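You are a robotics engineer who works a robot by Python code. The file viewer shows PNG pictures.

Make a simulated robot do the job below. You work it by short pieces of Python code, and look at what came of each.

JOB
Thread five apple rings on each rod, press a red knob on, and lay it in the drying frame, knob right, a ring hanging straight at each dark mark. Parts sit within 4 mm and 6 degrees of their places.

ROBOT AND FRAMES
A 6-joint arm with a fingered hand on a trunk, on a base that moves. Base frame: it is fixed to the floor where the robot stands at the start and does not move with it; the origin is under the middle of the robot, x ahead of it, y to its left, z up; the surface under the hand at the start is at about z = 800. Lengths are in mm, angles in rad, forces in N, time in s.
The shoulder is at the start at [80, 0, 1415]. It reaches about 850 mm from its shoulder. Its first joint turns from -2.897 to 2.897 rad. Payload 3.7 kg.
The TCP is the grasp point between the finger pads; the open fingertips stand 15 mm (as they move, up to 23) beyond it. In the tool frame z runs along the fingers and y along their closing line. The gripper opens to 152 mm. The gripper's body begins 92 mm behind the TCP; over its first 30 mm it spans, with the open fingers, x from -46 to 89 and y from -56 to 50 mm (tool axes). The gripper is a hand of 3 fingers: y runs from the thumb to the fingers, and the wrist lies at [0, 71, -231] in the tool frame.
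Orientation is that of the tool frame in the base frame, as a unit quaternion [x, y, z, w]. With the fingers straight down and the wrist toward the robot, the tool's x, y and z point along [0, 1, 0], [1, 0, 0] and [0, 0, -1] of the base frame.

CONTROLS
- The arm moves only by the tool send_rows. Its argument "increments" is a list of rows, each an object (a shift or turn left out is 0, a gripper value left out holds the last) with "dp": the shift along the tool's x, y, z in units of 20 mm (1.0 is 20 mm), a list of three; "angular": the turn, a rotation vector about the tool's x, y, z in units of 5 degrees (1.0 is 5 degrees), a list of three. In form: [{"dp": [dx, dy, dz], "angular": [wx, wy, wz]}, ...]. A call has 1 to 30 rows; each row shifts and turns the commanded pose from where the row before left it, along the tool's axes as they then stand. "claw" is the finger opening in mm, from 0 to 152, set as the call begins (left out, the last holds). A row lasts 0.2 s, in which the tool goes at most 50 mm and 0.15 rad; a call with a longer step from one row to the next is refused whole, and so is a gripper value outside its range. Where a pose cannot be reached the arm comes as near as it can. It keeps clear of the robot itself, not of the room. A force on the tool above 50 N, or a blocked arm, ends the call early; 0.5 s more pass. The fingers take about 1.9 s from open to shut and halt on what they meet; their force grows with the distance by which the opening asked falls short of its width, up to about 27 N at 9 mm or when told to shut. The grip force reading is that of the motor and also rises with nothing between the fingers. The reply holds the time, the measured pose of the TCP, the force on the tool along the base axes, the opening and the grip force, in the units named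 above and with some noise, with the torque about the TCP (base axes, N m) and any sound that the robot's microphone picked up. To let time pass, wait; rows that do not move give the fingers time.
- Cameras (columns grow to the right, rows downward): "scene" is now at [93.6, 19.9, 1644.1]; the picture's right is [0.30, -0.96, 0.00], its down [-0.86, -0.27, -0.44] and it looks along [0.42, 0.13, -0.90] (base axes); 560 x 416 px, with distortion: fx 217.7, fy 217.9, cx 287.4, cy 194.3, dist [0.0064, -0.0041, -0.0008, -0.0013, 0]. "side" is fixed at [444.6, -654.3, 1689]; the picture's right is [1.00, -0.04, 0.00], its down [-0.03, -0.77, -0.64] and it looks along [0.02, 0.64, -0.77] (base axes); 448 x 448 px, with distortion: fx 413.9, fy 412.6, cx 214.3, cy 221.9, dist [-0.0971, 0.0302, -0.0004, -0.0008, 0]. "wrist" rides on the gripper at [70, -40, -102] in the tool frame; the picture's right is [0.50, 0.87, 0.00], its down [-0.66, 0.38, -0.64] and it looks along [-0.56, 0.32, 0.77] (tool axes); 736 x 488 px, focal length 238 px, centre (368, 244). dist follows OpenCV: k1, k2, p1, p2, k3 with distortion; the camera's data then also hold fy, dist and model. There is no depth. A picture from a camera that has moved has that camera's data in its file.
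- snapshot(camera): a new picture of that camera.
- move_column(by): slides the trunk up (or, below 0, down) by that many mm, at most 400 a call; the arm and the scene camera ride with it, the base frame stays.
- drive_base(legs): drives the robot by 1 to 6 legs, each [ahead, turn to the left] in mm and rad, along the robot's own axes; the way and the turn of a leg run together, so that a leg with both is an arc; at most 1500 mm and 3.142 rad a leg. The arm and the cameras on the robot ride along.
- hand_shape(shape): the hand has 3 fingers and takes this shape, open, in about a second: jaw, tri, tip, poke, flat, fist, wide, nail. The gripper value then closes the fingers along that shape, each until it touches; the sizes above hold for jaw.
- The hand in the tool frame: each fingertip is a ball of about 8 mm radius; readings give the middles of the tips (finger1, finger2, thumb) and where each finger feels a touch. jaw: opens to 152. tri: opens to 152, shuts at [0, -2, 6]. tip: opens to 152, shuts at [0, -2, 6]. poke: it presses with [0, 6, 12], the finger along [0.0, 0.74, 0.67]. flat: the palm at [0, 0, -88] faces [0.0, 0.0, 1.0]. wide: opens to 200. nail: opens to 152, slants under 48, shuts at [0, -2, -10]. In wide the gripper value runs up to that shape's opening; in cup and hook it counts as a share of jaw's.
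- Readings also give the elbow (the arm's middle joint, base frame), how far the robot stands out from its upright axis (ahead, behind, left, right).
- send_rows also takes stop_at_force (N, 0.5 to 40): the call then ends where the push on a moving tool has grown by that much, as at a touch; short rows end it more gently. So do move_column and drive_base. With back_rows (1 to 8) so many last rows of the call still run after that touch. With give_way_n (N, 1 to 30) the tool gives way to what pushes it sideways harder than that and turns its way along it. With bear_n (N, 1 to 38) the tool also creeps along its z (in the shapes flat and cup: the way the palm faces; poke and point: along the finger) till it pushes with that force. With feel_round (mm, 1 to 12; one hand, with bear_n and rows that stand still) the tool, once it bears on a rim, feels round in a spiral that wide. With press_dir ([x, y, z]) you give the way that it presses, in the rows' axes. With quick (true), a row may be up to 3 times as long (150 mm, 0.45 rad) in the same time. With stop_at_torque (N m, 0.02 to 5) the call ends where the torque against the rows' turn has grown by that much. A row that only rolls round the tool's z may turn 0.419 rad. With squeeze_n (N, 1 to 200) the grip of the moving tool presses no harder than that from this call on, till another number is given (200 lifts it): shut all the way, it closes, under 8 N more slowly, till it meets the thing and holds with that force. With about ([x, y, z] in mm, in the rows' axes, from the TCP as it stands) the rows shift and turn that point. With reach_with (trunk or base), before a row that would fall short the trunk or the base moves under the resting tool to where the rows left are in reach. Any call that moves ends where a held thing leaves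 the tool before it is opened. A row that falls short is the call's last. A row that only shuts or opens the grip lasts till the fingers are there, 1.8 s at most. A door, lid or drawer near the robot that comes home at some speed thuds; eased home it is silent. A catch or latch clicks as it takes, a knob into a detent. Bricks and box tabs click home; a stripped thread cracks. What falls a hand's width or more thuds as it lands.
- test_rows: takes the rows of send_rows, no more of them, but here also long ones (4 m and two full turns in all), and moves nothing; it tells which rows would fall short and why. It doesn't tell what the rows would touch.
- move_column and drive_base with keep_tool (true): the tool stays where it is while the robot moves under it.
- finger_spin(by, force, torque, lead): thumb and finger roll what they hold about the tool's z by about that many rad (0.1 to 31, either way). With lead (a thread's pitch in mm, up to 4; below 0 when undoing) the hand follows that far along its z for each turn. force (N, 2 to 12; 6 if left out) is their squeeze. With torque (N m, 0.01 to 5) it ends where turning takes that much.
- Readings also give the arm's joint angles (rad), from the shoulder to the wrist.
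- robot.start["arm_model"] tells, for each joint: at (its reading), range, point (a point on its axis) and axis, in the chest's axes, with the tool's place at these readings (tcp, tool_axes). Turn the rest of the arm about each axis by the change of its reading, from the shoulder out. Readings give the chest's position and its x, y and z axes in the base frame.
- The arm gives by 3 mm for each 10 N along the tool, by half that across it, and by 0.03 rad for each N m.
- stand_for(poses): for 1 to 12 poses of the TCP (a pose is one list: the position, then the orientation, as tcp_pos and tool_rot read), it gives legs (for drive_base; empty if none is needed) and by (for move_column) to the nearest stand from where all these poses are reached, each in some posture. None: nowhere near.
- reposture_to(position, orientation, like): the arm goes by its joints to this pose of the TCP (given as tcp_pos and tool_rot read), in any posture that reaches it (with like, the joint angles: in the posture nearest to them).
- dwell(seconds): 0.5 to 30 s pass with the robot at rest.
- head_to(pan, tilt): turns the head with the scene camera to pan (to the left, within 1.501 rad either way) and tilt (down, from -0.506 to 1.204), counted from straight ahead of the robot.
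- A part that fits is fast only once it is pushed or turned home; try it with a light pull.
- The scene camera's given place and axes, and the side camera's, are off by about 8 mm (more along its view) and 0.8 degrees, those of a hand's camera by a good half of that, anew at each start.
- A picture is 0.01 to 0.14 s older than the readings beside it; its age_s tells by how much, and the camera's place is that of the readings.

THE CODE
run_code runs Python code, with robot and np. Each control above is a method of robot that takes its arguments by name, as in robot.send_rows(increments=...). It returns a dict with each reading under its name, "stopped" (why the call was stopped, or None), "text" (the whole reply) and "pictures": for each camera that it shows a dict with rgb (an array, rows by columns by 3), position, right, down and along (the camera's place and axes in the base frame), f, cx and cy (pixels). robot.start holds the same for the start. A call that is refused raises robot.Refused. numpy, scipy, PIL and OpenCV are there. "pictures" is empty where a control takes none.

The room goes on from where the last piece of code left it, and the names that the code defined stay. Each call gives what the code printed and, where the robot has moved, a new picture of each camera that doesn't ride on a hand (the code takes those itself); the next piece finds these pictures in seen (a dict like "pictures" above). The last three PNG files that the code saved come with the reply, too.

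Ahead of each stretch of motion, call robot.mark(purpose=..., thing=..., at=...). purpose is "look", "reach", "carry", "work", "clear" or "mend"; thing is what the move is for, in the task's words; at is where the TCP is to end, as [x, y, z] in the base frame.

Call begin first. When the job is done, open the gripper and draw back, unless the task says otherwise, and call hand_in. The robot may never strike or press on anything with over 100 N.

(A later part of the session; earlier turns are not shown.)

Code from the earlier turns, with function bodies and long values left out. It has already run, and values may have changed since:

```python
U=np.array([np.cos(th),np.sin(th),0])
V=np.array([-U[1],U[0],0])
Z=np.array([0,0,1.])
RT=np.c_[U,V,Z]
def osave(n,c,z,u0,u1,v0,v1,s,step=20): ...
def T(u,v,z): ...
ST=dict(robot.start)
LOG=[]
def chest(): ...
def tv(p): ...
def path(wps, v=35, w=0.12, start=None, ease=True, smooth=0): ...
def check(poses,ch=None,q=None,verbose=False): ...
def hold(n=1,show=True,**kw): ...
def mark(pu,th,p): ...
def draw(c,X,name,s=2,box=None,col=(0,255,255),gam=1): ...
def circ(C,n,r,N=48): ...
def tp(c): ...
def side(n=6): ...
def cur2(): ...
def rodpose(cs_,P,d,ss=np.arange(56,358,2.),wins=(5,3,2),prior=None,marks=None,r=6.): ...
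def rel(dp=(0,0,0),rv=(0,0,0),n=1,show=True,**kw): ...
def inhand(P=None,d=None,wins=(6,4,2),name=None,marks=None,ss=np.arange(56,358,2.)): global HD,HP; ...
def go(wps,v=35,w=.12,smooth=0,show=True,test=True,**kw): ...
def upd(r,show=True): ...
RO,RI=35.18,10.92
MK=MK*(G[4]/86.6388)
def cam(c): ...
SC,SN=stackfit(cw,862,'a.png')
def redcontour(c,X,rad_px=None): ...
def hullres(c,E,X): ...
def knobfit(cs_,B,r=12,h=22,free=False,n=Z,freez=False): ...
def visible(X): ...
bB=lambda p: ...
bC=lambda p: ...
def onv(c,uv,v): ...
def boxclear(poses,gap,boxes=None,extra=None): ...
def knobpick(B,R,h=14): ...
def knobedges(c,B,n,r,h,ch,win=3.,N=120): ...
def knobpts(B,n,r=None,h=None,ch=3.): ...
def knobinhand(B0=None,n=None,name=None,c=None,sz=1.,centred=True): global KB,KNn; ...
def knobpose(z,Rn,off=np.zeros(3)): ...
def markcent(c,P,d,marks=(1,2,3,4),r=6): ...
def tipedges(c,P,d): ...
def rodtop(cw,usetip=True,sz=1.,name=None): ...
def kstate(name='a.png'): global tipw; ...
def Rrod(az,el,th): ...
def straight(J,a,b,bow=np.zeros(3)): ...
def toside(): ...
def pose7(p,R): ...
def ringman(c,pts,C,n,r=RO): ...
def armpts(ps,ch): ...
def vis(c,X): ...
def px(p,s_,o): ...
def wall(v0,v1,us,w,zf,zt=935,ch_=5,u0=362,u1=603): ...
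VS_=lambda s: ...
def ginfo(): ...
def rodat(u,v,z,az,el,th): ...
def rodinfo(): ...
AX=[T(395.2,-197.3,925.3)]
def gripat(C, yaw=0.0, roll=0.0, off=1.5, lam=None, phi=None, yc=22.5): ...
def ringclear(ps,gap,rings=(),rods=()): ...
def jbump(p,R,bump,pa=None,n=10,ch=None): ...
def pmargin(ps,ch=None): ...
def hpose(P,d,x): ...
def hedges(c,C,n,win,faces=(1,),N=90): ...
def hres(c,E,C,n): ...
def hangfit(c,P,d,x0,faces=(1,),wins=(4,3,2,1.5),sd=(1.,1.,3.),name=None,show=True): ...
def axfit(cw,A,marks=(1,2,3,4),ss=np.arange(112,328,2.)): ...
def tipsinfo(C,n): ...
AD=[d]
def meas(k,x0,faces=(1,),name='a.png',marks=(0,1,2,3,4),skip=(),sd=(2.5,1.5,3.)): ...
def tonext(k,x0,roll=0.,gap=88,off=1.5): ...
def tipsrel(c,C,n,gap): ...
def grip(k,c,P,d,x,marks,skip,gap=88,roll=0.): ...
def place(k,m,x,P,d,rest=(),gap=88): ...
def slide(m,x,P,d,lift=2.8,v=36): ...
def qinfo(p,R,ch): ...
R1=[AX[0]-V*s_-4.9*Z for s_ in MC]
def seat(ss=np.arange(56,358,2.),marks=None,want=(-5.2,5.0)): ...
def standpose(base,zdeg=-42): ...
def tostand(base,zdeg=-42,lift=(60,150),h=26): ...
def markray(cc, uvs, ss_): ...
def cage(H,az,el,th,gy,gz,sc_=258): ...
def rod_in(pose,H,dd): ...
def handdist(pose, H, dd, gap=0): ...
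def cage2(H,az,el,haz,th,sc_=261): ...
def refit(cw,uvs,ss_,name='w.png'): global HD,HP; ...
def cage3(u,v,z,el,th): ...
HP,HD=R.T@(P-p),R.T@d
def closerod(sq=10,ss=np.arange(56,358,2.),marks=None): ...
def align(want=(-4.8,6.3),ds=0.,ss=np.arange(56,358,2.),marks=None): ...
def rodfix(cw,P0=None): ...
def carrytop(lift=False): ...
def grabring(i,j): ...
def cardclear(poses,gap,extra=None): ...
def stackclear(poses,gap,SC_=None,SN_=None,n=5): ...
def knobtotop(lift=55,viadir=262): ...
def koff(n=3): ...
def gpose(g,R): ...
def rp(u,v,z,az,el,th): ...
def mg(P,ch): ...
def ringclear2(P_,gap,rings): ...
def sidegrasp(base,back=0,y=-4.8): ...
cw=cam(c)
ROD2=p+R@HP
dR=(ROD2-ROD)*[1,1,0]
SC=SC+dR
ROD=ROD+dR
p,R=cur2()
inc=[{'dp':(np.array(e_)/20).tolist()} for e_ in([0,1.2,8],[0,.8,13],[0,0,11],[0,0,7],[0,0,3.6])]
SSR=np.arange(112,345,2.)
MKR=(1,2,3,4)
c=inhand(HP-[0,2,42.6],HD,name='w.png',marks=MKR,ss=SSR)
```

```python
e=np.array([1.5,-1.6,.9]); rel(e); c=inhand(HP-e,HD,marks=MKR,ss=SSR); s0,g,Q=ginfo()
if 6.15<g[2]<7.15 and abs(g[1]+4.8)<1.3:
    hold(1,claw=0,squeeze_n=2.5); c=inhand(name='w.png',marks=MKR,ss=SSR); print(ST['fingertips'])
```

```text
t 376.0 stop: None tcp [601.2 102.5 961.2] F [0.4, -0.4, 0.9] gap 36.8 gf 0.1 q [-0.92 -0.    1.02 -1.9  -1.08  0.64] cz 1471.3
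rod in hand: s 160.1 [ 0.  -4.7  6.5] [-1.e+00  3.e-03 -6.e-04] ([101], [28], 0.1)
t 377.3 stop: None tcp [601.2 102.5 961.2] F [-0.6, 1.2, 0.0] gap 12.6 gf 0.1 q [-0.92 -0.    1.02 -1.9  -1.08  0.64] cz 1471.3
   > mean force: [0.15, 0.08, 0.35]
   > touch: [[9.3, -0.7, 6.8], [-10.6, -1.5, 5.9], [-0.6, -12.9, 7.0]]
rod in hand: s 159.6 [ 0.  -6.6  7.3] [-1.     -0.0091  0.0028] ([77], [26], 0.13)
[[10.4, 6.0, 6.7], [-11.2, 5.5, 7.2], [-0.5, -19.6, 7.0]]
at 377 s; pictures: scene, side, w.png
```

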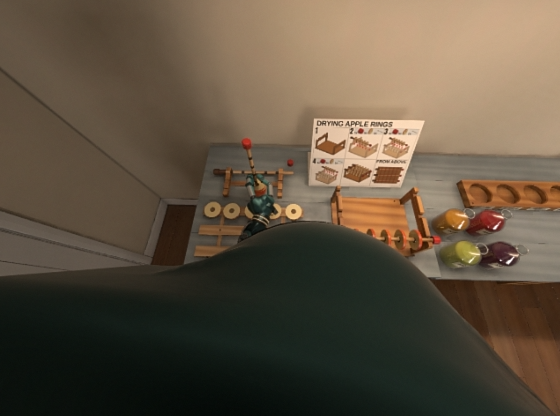

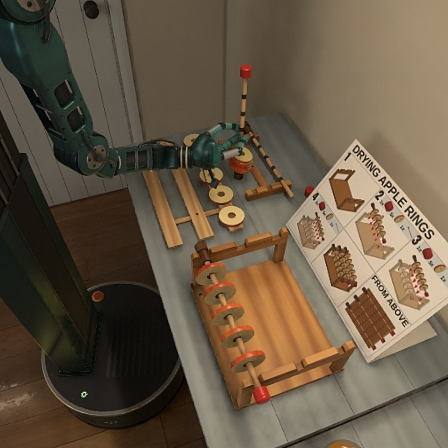

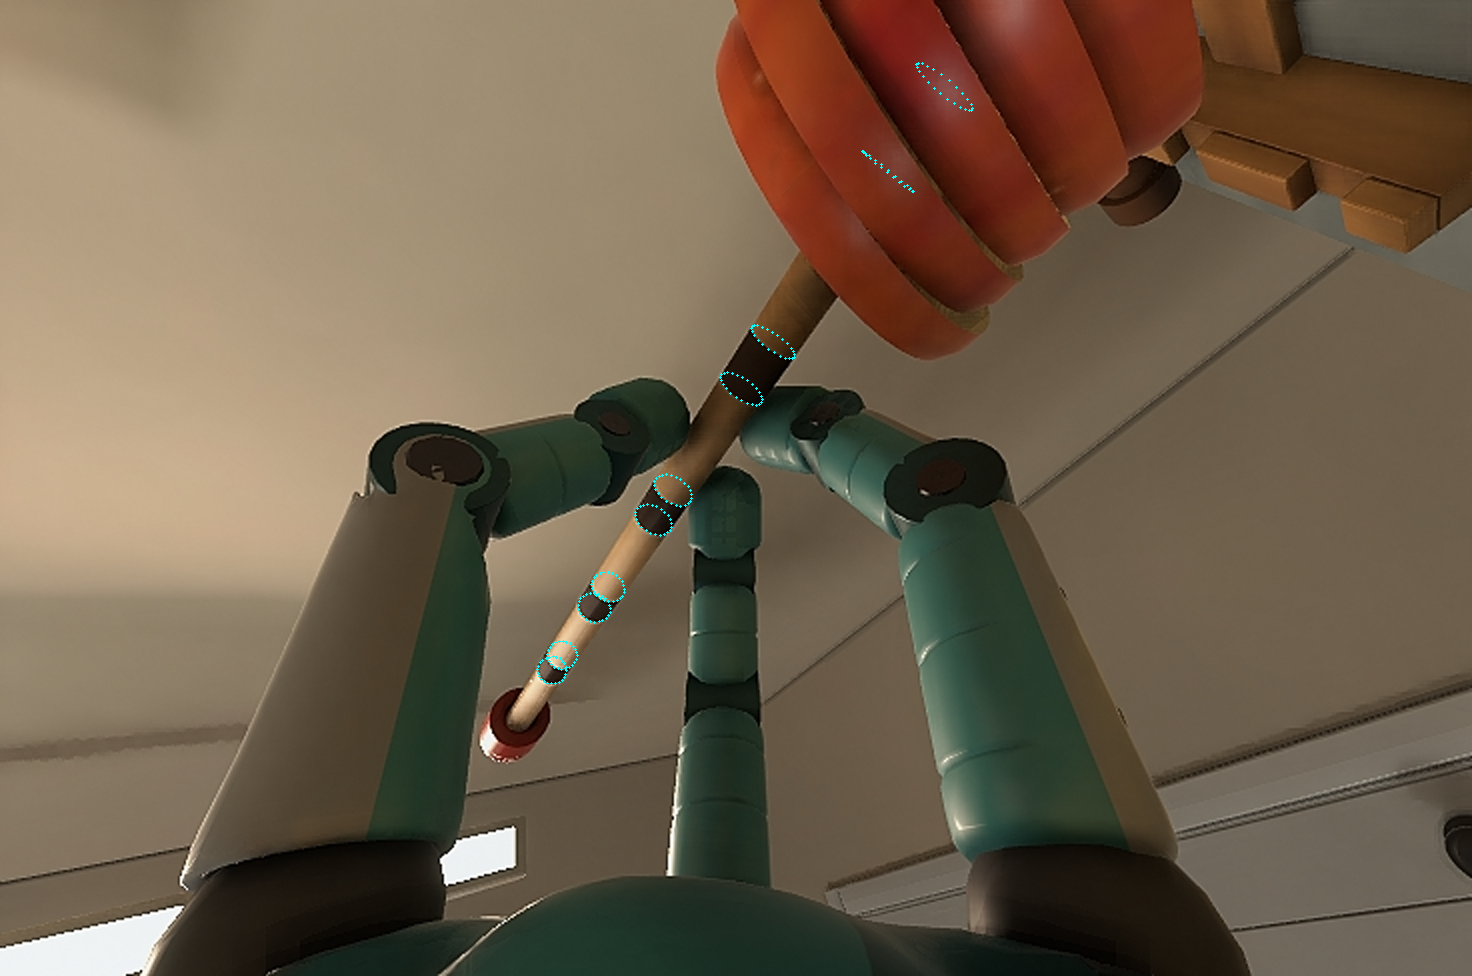

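```python
hold(1,claw=0,squeeze_n=11); c=inhand(name='w.png',marks=MKR,ss=SSR); print(ST['fingertips'])
```

```text
t 378.0 stop: None tcp [601.2 102.5 961.1] F [0.2, 0.8, -0.1] gap 13.0 gf 11.3 q [-0.92 -0.    1.02 -1.9  -1.08  0.64] cz 1471.3
   > mean force: [-0.31, 0.18, 0.07]
   > touch: [[4.1, -0.9, 5.4], [-3.8, 0.5, 4.0], [0.3, -14.5, 6.5]]
rod in hand: s 159.3 [ 0.  -8.6  5.9] [-9.998e-01 -1.760e-02  6.000e-04] ([75], [21], 0.18)
[[5.2, 4.5, 5.3], [-6.3, 4.0, 4.5], [0.3, -20.5, 6.6]]
at 378 s; pictures: scene, side, w.png
```

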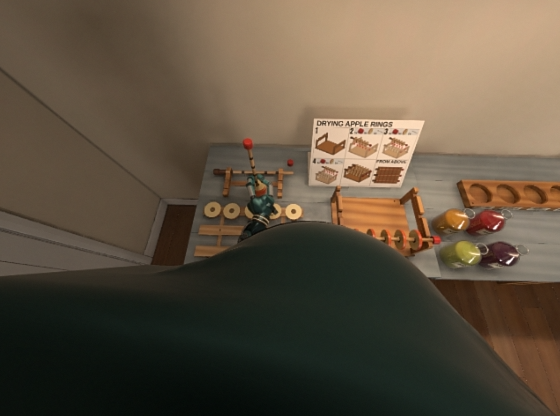

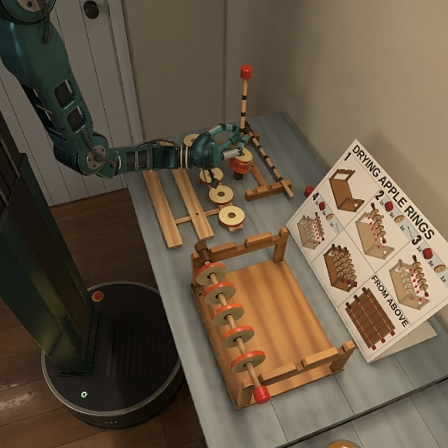

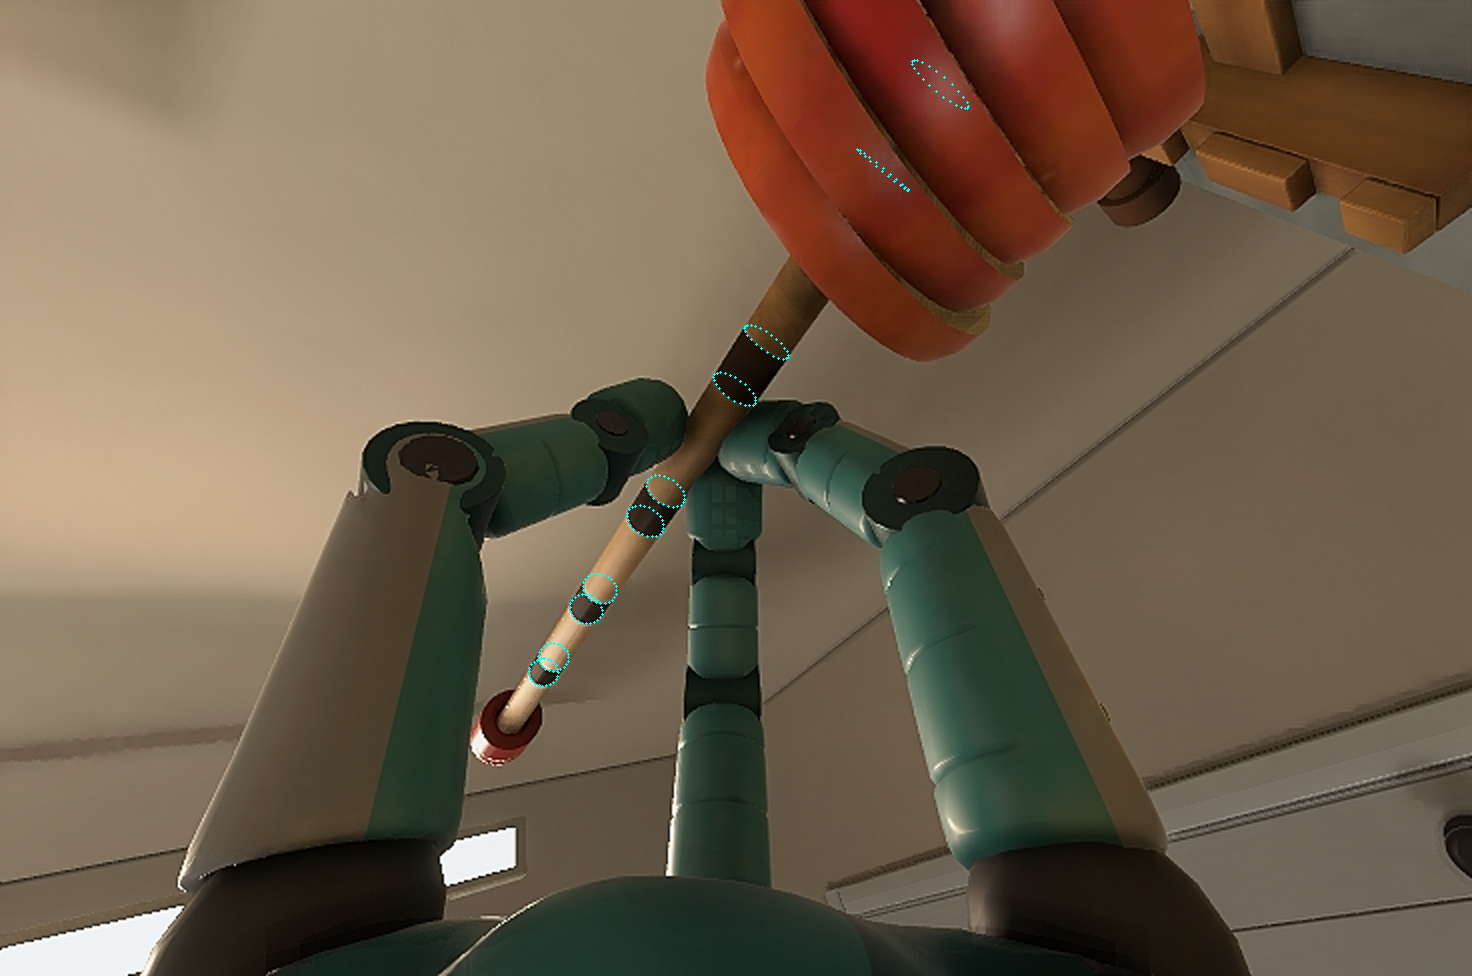

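```python
for l in LOG[90:101]: print(l['clock'],l['grasp_force'],l['fingertips'],[x for x in l['text'].split('\n') if x.startswith('touch')])
dR_=tv(dR); print(dR_)
def rodends(ps):
    return np.array([np.r_[tv(a+B_@HP),tv(a+B_@(HP+372*HD))] for a,B_ in ps]).round().astype(int)
p,R=cur2(); s0,g,Q=ginfo(); g0=tv(p+R@g); print(g0)
W1=[rodat(g0[0],g0[1],g0[2]+45,110,-90,-90)]
W2=[rodat(590,45,1065,104,-58,-88),rodat(572,-70,1095,90,-10,-85),rodat(535,-205,1140,72,48,-85)]
W3=[rodat(495,-305,1065,84,15,-78),rodat(482,-353,1000,90,0,-66)]
ps=path(W1+W2+W3,v=36,w=.11,smooth=1); check(ps); print(pmargin(ps)); print(rodends(ps)[::2]); print(boxclear(ps,12),cardclear(ps,12),ringclear(ps,12,R1,[AX[0]]),sep='\n')
```

```text
165.5 9.1 [[8.1, 5.3, 7.6], [-13.0, 8.8, 5.4], [-0.1, -21.8, 7.3]] ['touch: [[7.8, -2.2, 7.5], [-9.2, 11.0, 15.9], [0.3, -14.1, 6.5]]']
166.4 14.2 [[6.2, 2.1, 5.0], [-6.2, 4.6, 3.8], [0.1, -19.0, 6.4]] ['touch: [[4.3, -0.3, 3.4], [-3.8, 0.1, 4.2], [0.0, -14.1, 5.4]]']
167.9 14.0 [[6.2, 2.1, 5.0], [-6.3, 4.0, 2.4], [0.1, -19.0, 6.4]] ['touch: [[4.0, -0.2, 4.3], [-3.0, -0.6, 3.8], [-0.1, -14.3, 4.7]]']
168.4 21.5 [[5.4, 2.4, 4.8], [-5.9, 2.9, 2.1], [0.1, -19.0, 6.4]] ['touch: [[3.5, 0.1, 4.2], [-3.6, 0.5, 2.8], [0.0, -13.9, 5.3]]']
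171.2 21.2 [[3.9, 1.7, 4.1], [-4.6, 3.4, 1.6], [0.1, -19.0, 6.4]] ['touch: [[3.2, -0.1, 3.7], [-2.2, -0.4, 5.1], [-0.6, -15.6, 4.4]]']
174.6 20.7 [[3.9, 1.7, 4.1], [-4.4, 3.3, 1.7], [0.1, -19.0, 6.4]] ['touch: [[2.3, 0.2, 5.0], [-1.4, 0.3, 4.0], [0.1, -15.1, 5.5]]']
178.0 17.4 [[3.9, 1.7, 4.1], [-5.6, 3.8, 2.3], [0.1, -19.0, 6.4]] ['touch: [[1.9, -0.2, 3.9], [-2.3, 0.1, 2.7], [0.2, -15.3, 4.8]]']
180.6 17.0 [[3.9, 1.7, 4.1], [-5.6, 3.8, 2.3], [0.1, -19.0, 6.4]] ['touch: [[1.7, -0.8, 3.6], [-2.5, -0.8, 1.7], [1.3, -14.7, 4.8]]']
183.3 12.4 [[3.9, 1.7, 4.1], [-5.6, 3.8, 2.3], [-0.3, -20.3, 7.5]] ['touch: [[2.3, -0.8, 4.2], [-3.9, -0.1, 3.4], [1.0, -15.2, 5.3]]']
184.7 12.4 [[3.9, 1.7, 4.1], [-5.6, 3.8, 2.3], [-0.3, -20.3, 7.5]] ['touch: [[1.9, -1.1, 4.6], [-3.6, 0.0, 2.9], [1.5, -15.2, 5.8]]']
186.4 12.8 [[3.9, 1.7, 4.1], [-5.6, 3.8, 2.3], [-0.6, -20.0, 5.6]] ['touch: [[2.0, -0.9, 4.1], [-2.7, -0.7, 3.1], [1.0, -15.2, 4.5]]']
[-3.   3.2  0. ]
[610.   97.1 960.5]
rows 35 margin 0.26 jump 0.18 end [ 0.88  0.09  1.74  0.41 -1.63 -1.11]
(0.26, 0.18)
[[ 609   99  820  611   94 1191]
 [ 599  104  861  614   59 1230]
 [ 584  116  891  617   -3 1242]
 [ 571  125  926  617  -62 1244]
 [ 567  125  955  611 -125 1227]
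 [ 566  119  987  602 -183 1201]
 [ 568  108 1023  589 -233 1171]
 [ 571   90 1061  574 -274 1137]
 [ 574   66 1102  555 -305 1103]
 [ 575   35 1143  536 -327 1068]
 [ 574   -4 1184  518 -340 1035]
 [ 572  -49 1222  504 -344 1006]
 [ 567  -95 1247  492 -348  986]
 [ 554 -113 1214  481 -399  986]
 [ 535 -129 1163  475 -456  996]
 [ 514 -150 1109  474 -505 1007]
 [ 496 -173 1047  476 -542 1005]
 [ 482 -194 1000  482 -566 1000]]
[231, 230, 230, 230, 231, 233, 235, 229, 221, 213, 205, 198, 192, 186, 181, 177, 173, 170, 167, 166, 166, 166, 168, 170, 169, 159, 142, 127, 114, 106, 101, 98, 82, 70, 67]
[214, 224, 226, 226, 228, 230, 232, 232, 226, 222, 218, 215, 213, 211, 211, 213, 216, 220, 224, 230, 235, 241, 246, 252, 256, 258, 259, 259, 259, 260, 259, 256, 251, 246, 244]
[228, 228, 226, 223, 222, 222, 222, 220, 213, 207, 201, 196, 192, 188, 185, 181, 177, 173, 171, 169, 168, 169, 170, 173, 168, 157, 141, 126, 111, 95, 81, 67, 47, 32, 27]
at 378 s; pictures: none, as the robot has not moved
```

```python
mark('carry','second rod with rings',rodat(482,-353,925,90,0,-36)[0])
p,R=cur2(); r=go([(p+45*Z,R)],v=18,claw=0,squeeze_n=15); c=inhand(name='w.png',marks=MKR,ss=SSR); print(ST['fingertips']); rodinfo()
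```

```text
t 379.3 stop: None tcp [ 602.4  101.9 1005.3] F [0.4, 0.2, -1.4] gap 12.5 gf 15.3 q [-0.92 -0.09  1.32 -1.78 -1.02  0.4 ] cz 1471.2
   > touch: [-, -, [-0.7, -14.2, 5.8]]
rod in hand: s 159.7 [ 0.  -8.6  5.8] [-1.     -0.0052  0.0032] ([73], [24], 0.16)
[[6.8, 2.3, 5.4], [-5.9, 2.9, 4.6], [0.3, -20.5, 6.6]]
grasp [ 609.7   96.6 1005. ] head [608.2  97.9 845.4] knob [ 611.6   95.  1205.3] az -39.9 el 89.3
at 379 s; pictures: scene, side, w.png
```

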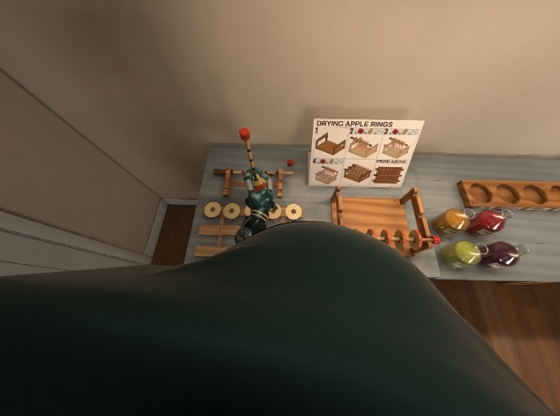

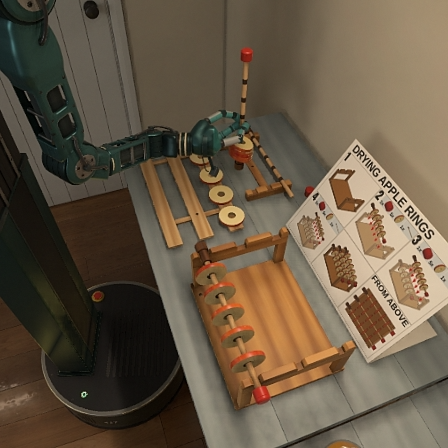

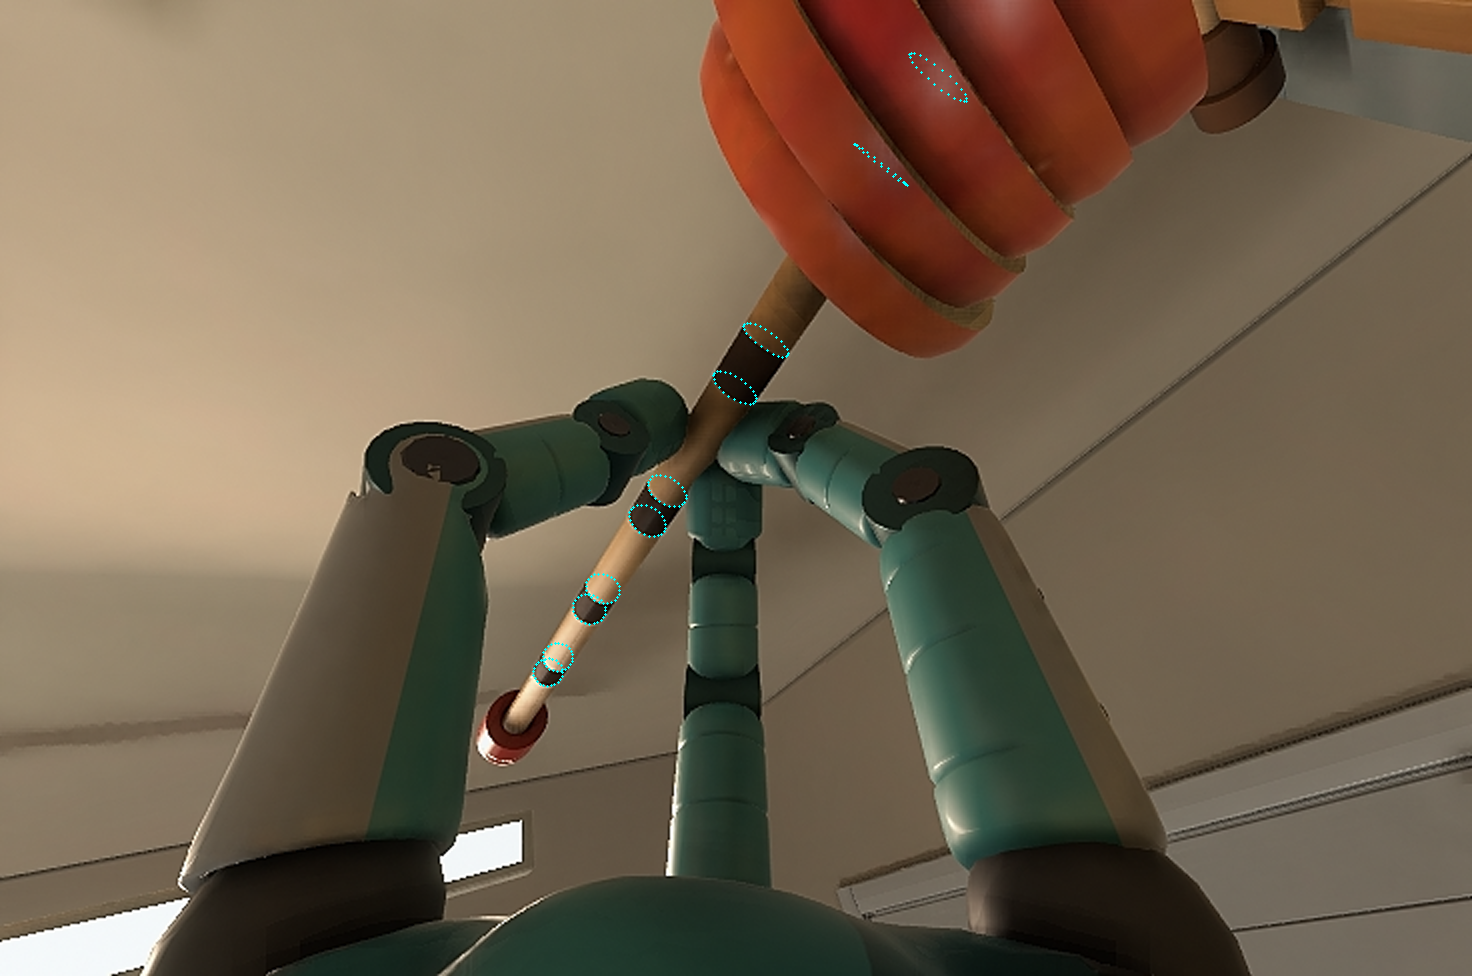

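```python
W2=[rodat(592,48,1065,104,-58,-89),rodat(574,-70,1095,90,-10,-87),rodat(535,-205,1140,72,48,-85)]
ps=path(W2,v=36,w=.12,smooth=1); check(ps); print(rodends(ps)[:5])
r=go(W2,v=36,w=.12,smooth=1); c=inhand(name='w.png',marks=(2,3,4),ss=np.arange(165,345,2.),wins=(9,6,4,2)); print(ST['fingertips']); rodinfo()
```

```text
rows 22 margin 0.28 jump 0.16 end [ 0.6  -0.26  2.26  0.97 -1.48 -0.03]
[[ 604  101  852  614   77 1223]
 [ 596  108  867  617   43 1233]
 [ 588  116  884  619   10 1240]
 [ 580  122  904  619  -23 1244]
 [ 574  128  923  619  -56 1244]]
t 384.2 stop: None tcp [ 530.1 -209.4 1148.8] F [0.2, 0.0, -2.3] gap 12.7 gf 15.1 q [ 0.59 -0.26  2.26  0.97 -1.48 -0.02] cz 1471.2
   > touch: [[30.2, 9.2, -13.5], [-4.6, 0.0, 3.6], [1.1, -15.8, 6.3]]
rod in hand: s 161.1 [ 0.  -9.8  6.6] [-0.9863  0.1644  0.0132] ([116], [15], 0.15)
[[3.1, 2.2, 3.2], [-5.6, 3.0, 4.0], [0.9, -20.6, 6.7]]
grasp [ 537.4 -204.4 1142.6] head [ 572.   -82.8 1242.3] knob [ 494.5 -354.6 1019.4] az -105.9 el -38.3
at 384 s; pictures: scene, side, w.png
```

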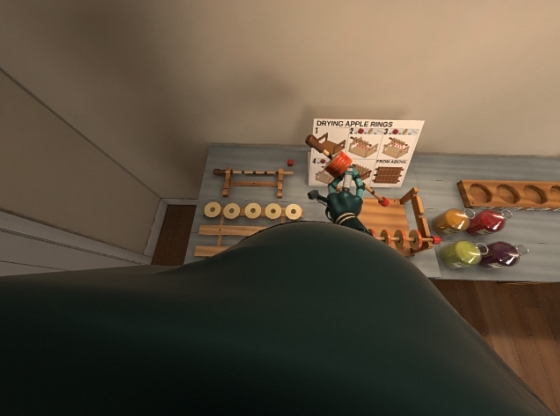

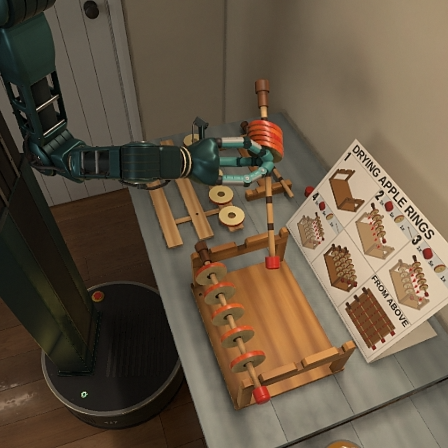

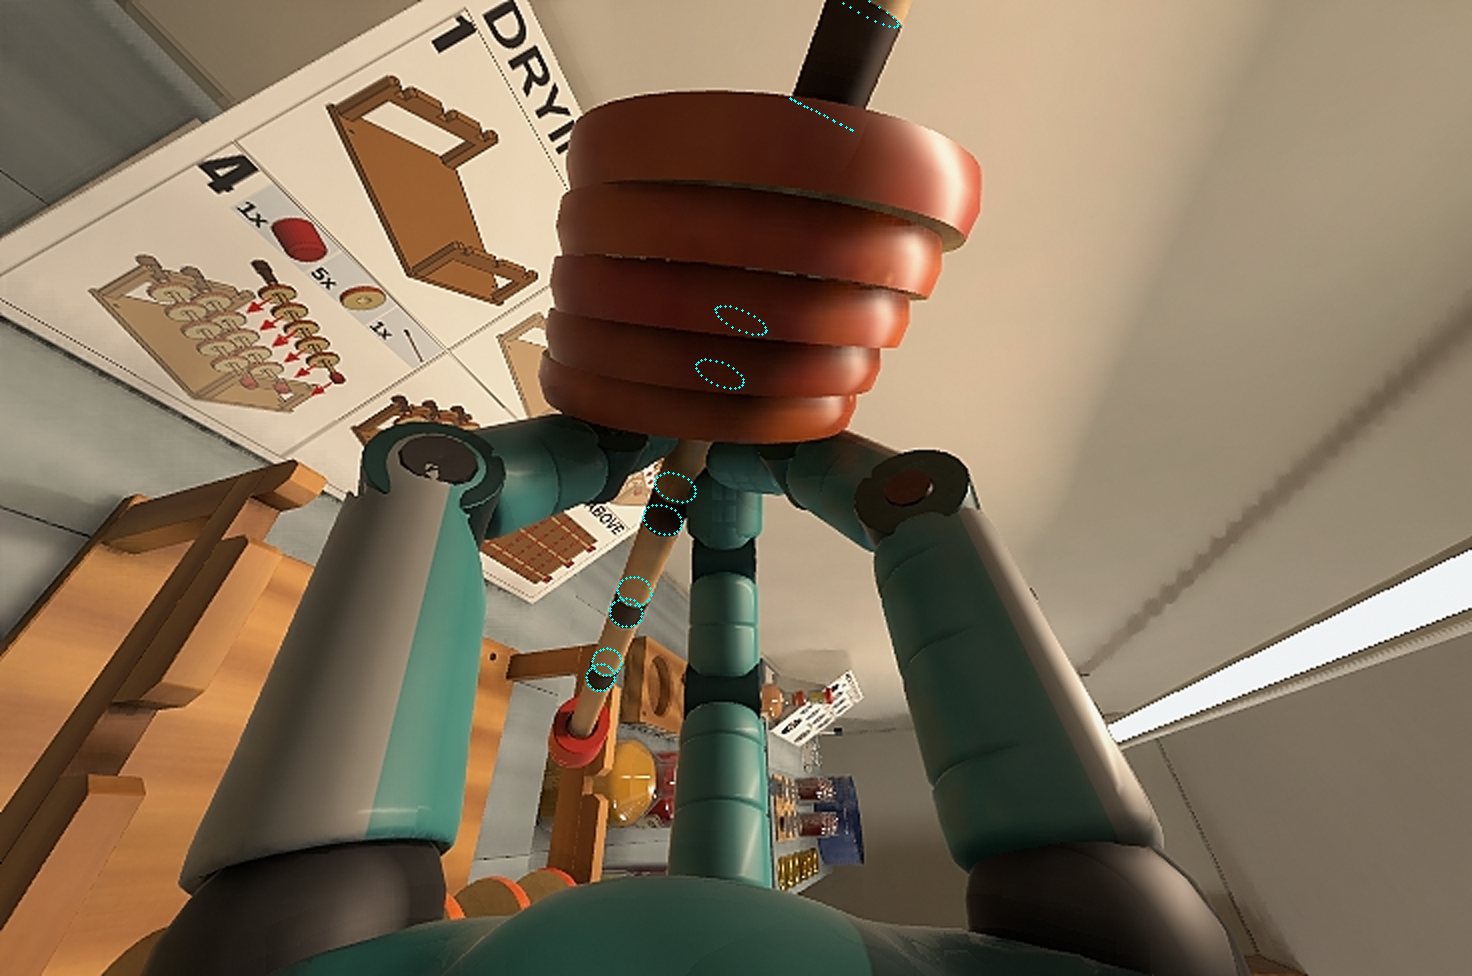

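```python
s0=ginfo()[0]; vs=VS_(s0)+2.5
for z,el,th in[(995,0,-68),(965,-5,-60),(945,-8,-52),(925,0,-42),(925,0,-38)]:
    P_=rodat(484,vs,z,90,el,th); print(z,el,th,qinfo(*P_,chest()),ringclear2(P_,12,[c_+T(-1,2.5,0) for c_ in R1]))
W3=[rodat(497,-305,1065,84,15,-79),rodat(484,vs,995,90,0,-68)]
ps=path(W3,v=32,w=.12,smooth=1); check(ps); print(rodends(ps)[::2],ringclear(ps,12,R1,[AX[0]]),boxclear(ps,12))
assert min(ringclear(ps,12,R1,[AX[0]]))>15 and pmargin(ps)[0]>.08
r=go(W3,v=32,w=.12,smooth=1); c=inhand(name='w.png',marks=(2,3,4),ss=np.arange(165,345,2.),wins=(7,4,2)); print(ST['fingertips']); rodinfo()
```

```text
995 0 -68 (0.33, [0.91, 0.12, 1.66, 0.5, -1.67, -1.01]) {'body': 50, 'cam': 41, 'neck': 103, 'wrist': 168, 'f1': 86, 'f2': 80, 'thumb': 24}
965 -5 -60 (0.39, [0.82, 0.1, 1.66, 0.32, -1.62, -0.97]) {'body': 33, 'cam': 19, 'neck': 89, 'wrist': 155, 'f1': 67, 'f2': 63, 'thumb': 9}
945 -8 -52 (0.39, [0.73, 0.11, 1.66, 0.16, -1.62, -0.89]) {'body': 24, 'cam': 8, 'neck': 81, 'wrist': 148, 'f1': 59, 'f2': 55, 'thumb': 4}
925 0 -42 (0.23, [0.69, 0.25, 1.48, 0.09, -1.78, -0.82]) {'body': 22, 'cam': 14, 'neck': 79, 'wrist': 145, 'f1': 56, 'f2': 49, 'thumb': 4}
925 0 -38 (0.18, [0.65, 0.28, 1.46, 0.04, -1.83, -0.79]) {'body': 28, 'cam': 21, 'neck': 85, 'wrist': 151, 'f1': 58, 'f2': 51, 'thumb': 4}
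rows 8 margin 0.24 jump 0.16 end [ 0.91  0.12  1.66  0.5  -1.67 -1.01]
[[ 566  -89 1226  489 -382 1010]
 [ 538 -121 1160  479 -456 1009]
 [ 510 -155 1090  476 -516 1008]
 [ 490 -186 1014  482 -558  998]] [161, 137, 117, 94, 74, 52, 30, 22] [165, 140, 120, 105, 97, 93, 75, 69]
t 386.4 stop: None tcp [ 480.8 -356.2 1003.7] F [-0.1, 0.8, -1.4] gap 13.3 gf 15.5 q [ 0.91  0.12  1.65  0.5  -1.66 -1.01] cz 1471.2
   > touch: [[28.9, 9.8, -11.8], [-3.9, 0.0, 4.6], [0.8, -16.7, 6.1]]
rod in hand: s 161.6 [ 0.  -9.9  5. ] [-0.9873  0.1585 -0.0047] ([131], [29], 0.11)
[[3.1, 2.2, 3.2], [-5.6, 3.0, 4.0], [-0.9, -21.7, 5.7]]
grasp [ 481.9 -354.9  992.8] head [ 485.2 -193.4  993. ] knob [ 477.9 -553.3  992.5] az -91.2 el -0.1
at 386 s; pictures: scene, side, w.png
```

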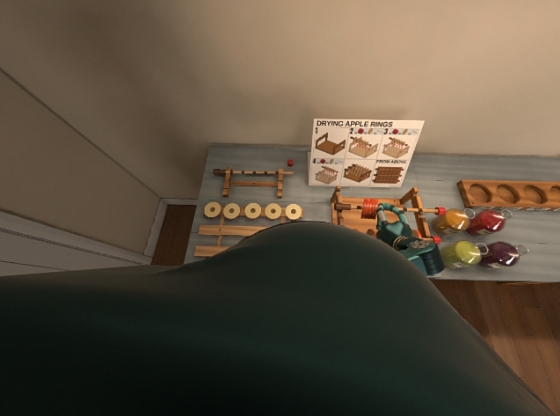

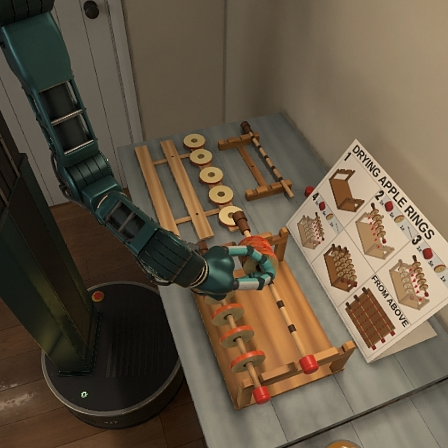

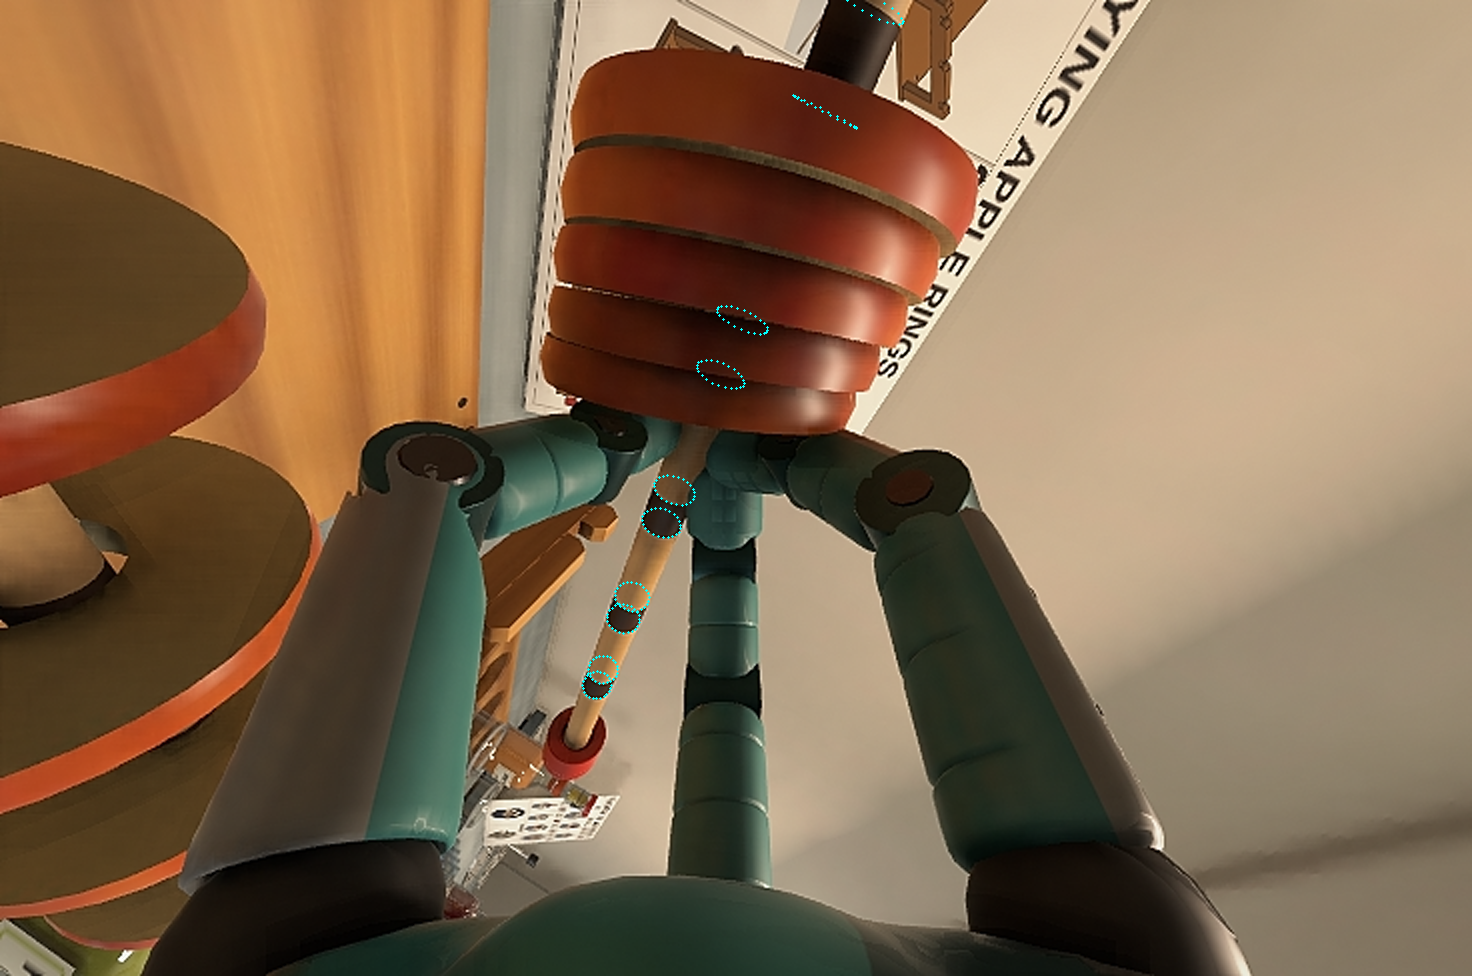

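```python
cw=cam(c); sd=side(8)
pts=np.concatenate([circ(C_+sg*4.5*V,V,RO,120) for C_ in R1[:4] for sg in(1,-1)]+[circ(AX[0]+AD[0]*s_,AD[0],6,30) for s_ in MK[2:6]])
draw(cw,pts,'a.png',3,(0,40,330,488),gam=.7)
p,R=cur2(); Ph,dh=p+R@HP,R@HD
def sidefit(P,d,ss,marks):
    z0=P[2]; dz=d[2]
    P2_,d2,info=rodpose([sd],P,d,ss=ss,wins=(9,6,4,4),marks=marks,prior=lambda P_,d_:np.r_[(P_[2]-z0)/.05,(d_[2]-dz)/.0003]); return P2_,d2,info
P2_,d2,info=sidefit(Ph-4*U,dh,np.arange(190,340,2.),(2,3,4)); print('held: robot',tv(Ph+260*dh),'side',tv(P2_+260*d2),(d2@RT).round(4),info)
P1_,d1,info=sidefit(AX[0]-4*U,AD[0],np.r_[np.arange(200,222,2.),np.arange(255,275,2.),np.arange(305,340,2.)],()); print('rod1: robot',tv(AX[0]+260*AD[0]),'side',tv(P1_+260*d1),(d1@RT).round(4),info)
draw(sd,np.concatenate([circ(P2_+d2*s_,d2,6,12) for s_ in MK[4:]]+[circ(P2_+d2*s_,d2,13.35,24) for s_ in(348.5,370)]+[circ(P2_+d2*s_,d2,14,24) for s_ in(0,22)]+[circ(P1_+d1*s_,d1,13.35,24) for s_ in(348.5,370)]+[circ(P1_+d1*s_,d1,14,24) for s_ in(0,22)]),'d.png',5,(180,195,370,415))
```

```text
held: robot [ 479.9 -453.4  992.7] side [ 475.6 -457.3  992.7] [-0.0128 -0.9999 -0.0012] ([102], [23], 0.33)
rod1: robot [ 395.4 -457.3  925.2] side [395.  223.7 925.2] [-4.9e-03 -1.0e+00  8.0e-04] ([18], [0], 0.05)
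at 386 s; pictures: a.png, d.png
```

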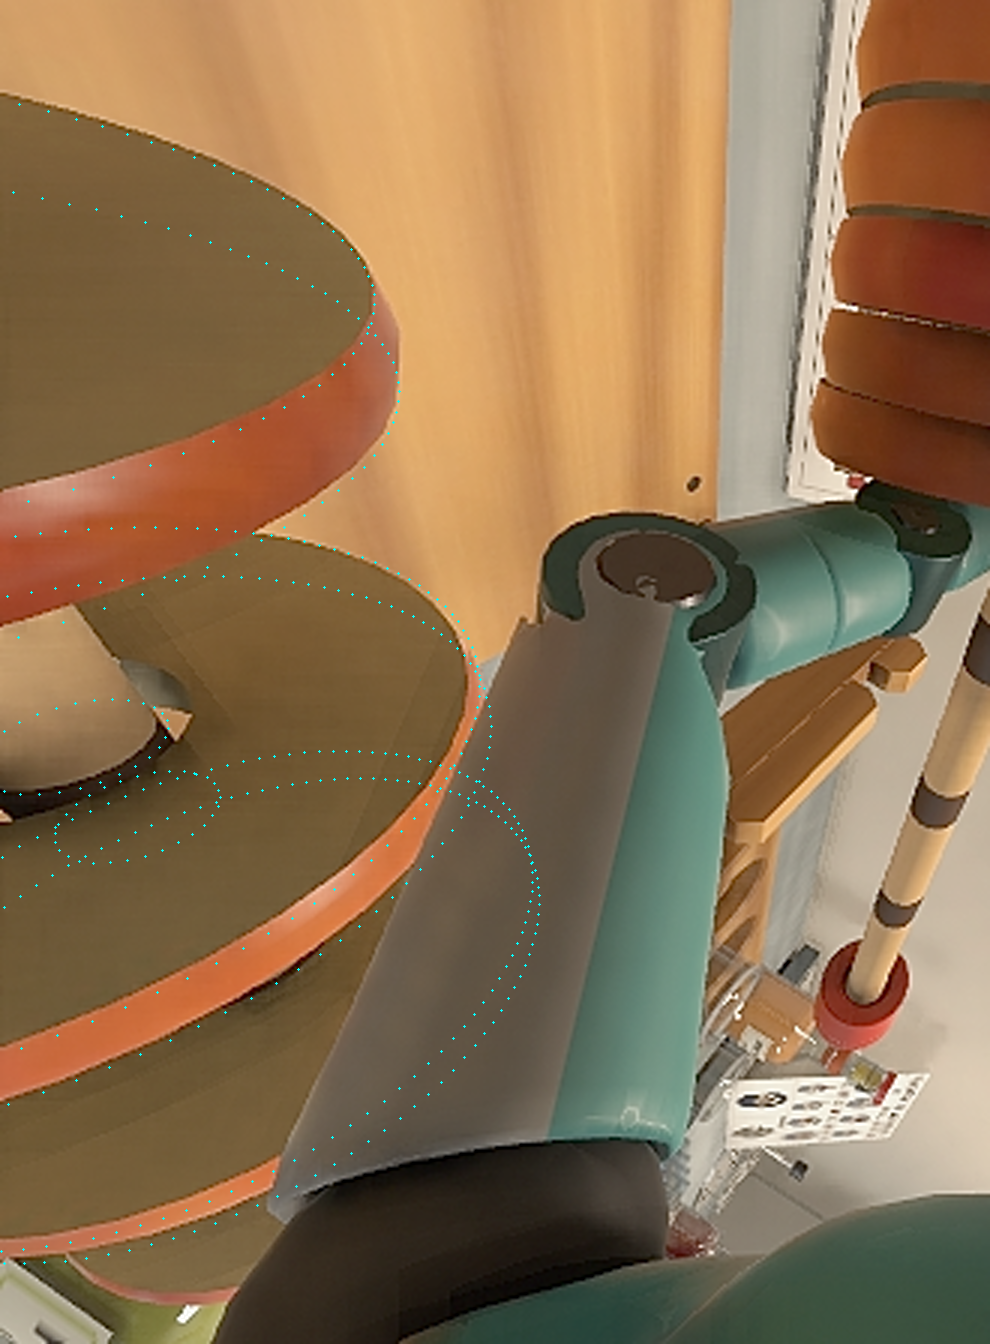

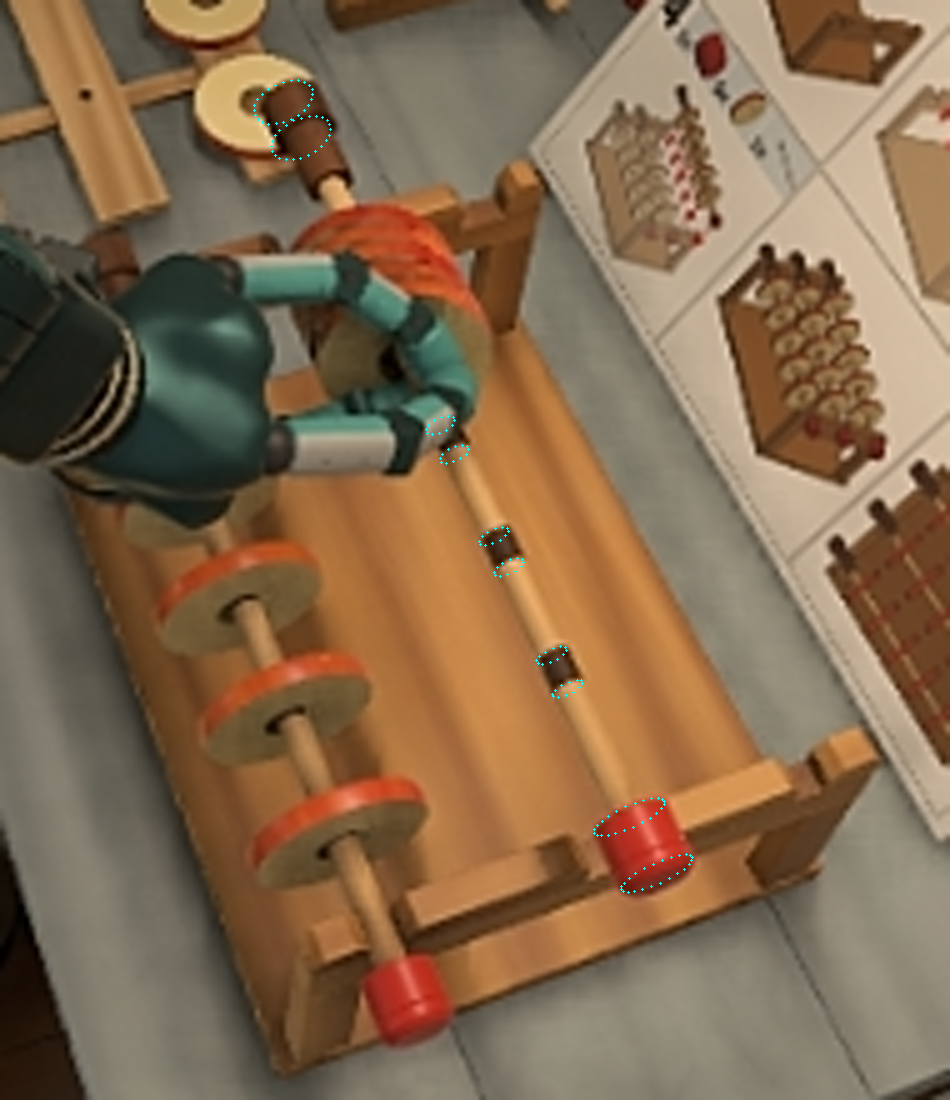

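```python
R1n=[c_+T(-.7,.5,0) for c_ in R1]; US2=484.4
s0=ginfo()[0]; vs=VS_(s0)+.5-1.
W=[rodat(US2,vs,975,90,-2.5,-61),rodat(US2,vs,959,90,-5.5,-54)]
ps=path(W,v=14,w=.07,smooth=.5); check(ps); print([ringclear2(P_,12,R1n) for P_ in ps[-2:]])
r=go(W,v=14,w=.07,smooth=.5); c=inhand(name='w.png',marks=(2,3,4),ss=np.arange(165,345,2.),wins=(7,4,2)); print(ST['fingertips']); rodinfo()
p,R=cur2(); print('at left wall',tv(p+R@(HP+34*HD)),'at right wall',tv(p+R@(HP+336*HD)))
sd=side(8); osave('d.png',sd,940,420,560,-290,-170,7,10)
```

```text
rows 5 margin 0.33 jump 0.07 end [ 0.77  0.15  1.64  0.22 -1.68 -0.93]
[{'body': 38, 'cam': 24, 'neck': 94, 'wrist': 160, 'f1': 68, 'f2': 64, 'thumb': 12}, {'body': 36, 'cam': 22, 'neck': 93, 'wrist': 159, 'f1': 66, 'f2': 63, 'thumb': 11}]
t 387.9 stop: None tcp [ 485.1 -361.4  969.5] F [-0.6, 0.3, -2.3] gap 13.4 gf 15.0 q [ 0.77  0.16  1.64  0.22 -1.69 -0.93] cz 1471.2
   > touch: [-, [-3.3, 0.0, 4.2], [0.8, -16.2, 5.8]]
rod in hand: s 161.3 [ 0.  -9.8  5.3] [-0.9885  0.1488 -0.0273] ([137], [29], 0.13)
[[3.1, 2.2, 3.2], [-5.6, 3.0, 4.0], [-0.2, -20.6, 6.0]]
grasp [ 483.7 -360.3  958.8] head [ 487.2 -199.8  943.1] knob [ 479.3 -558.   978.2] az -91.3 el 5.6
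at left wall [ 486.4 -233.7  946.4] at right wall [ 479.8 -534.1  975.9]
at 388 s; pictures: scene, side, w.png, d.png
```

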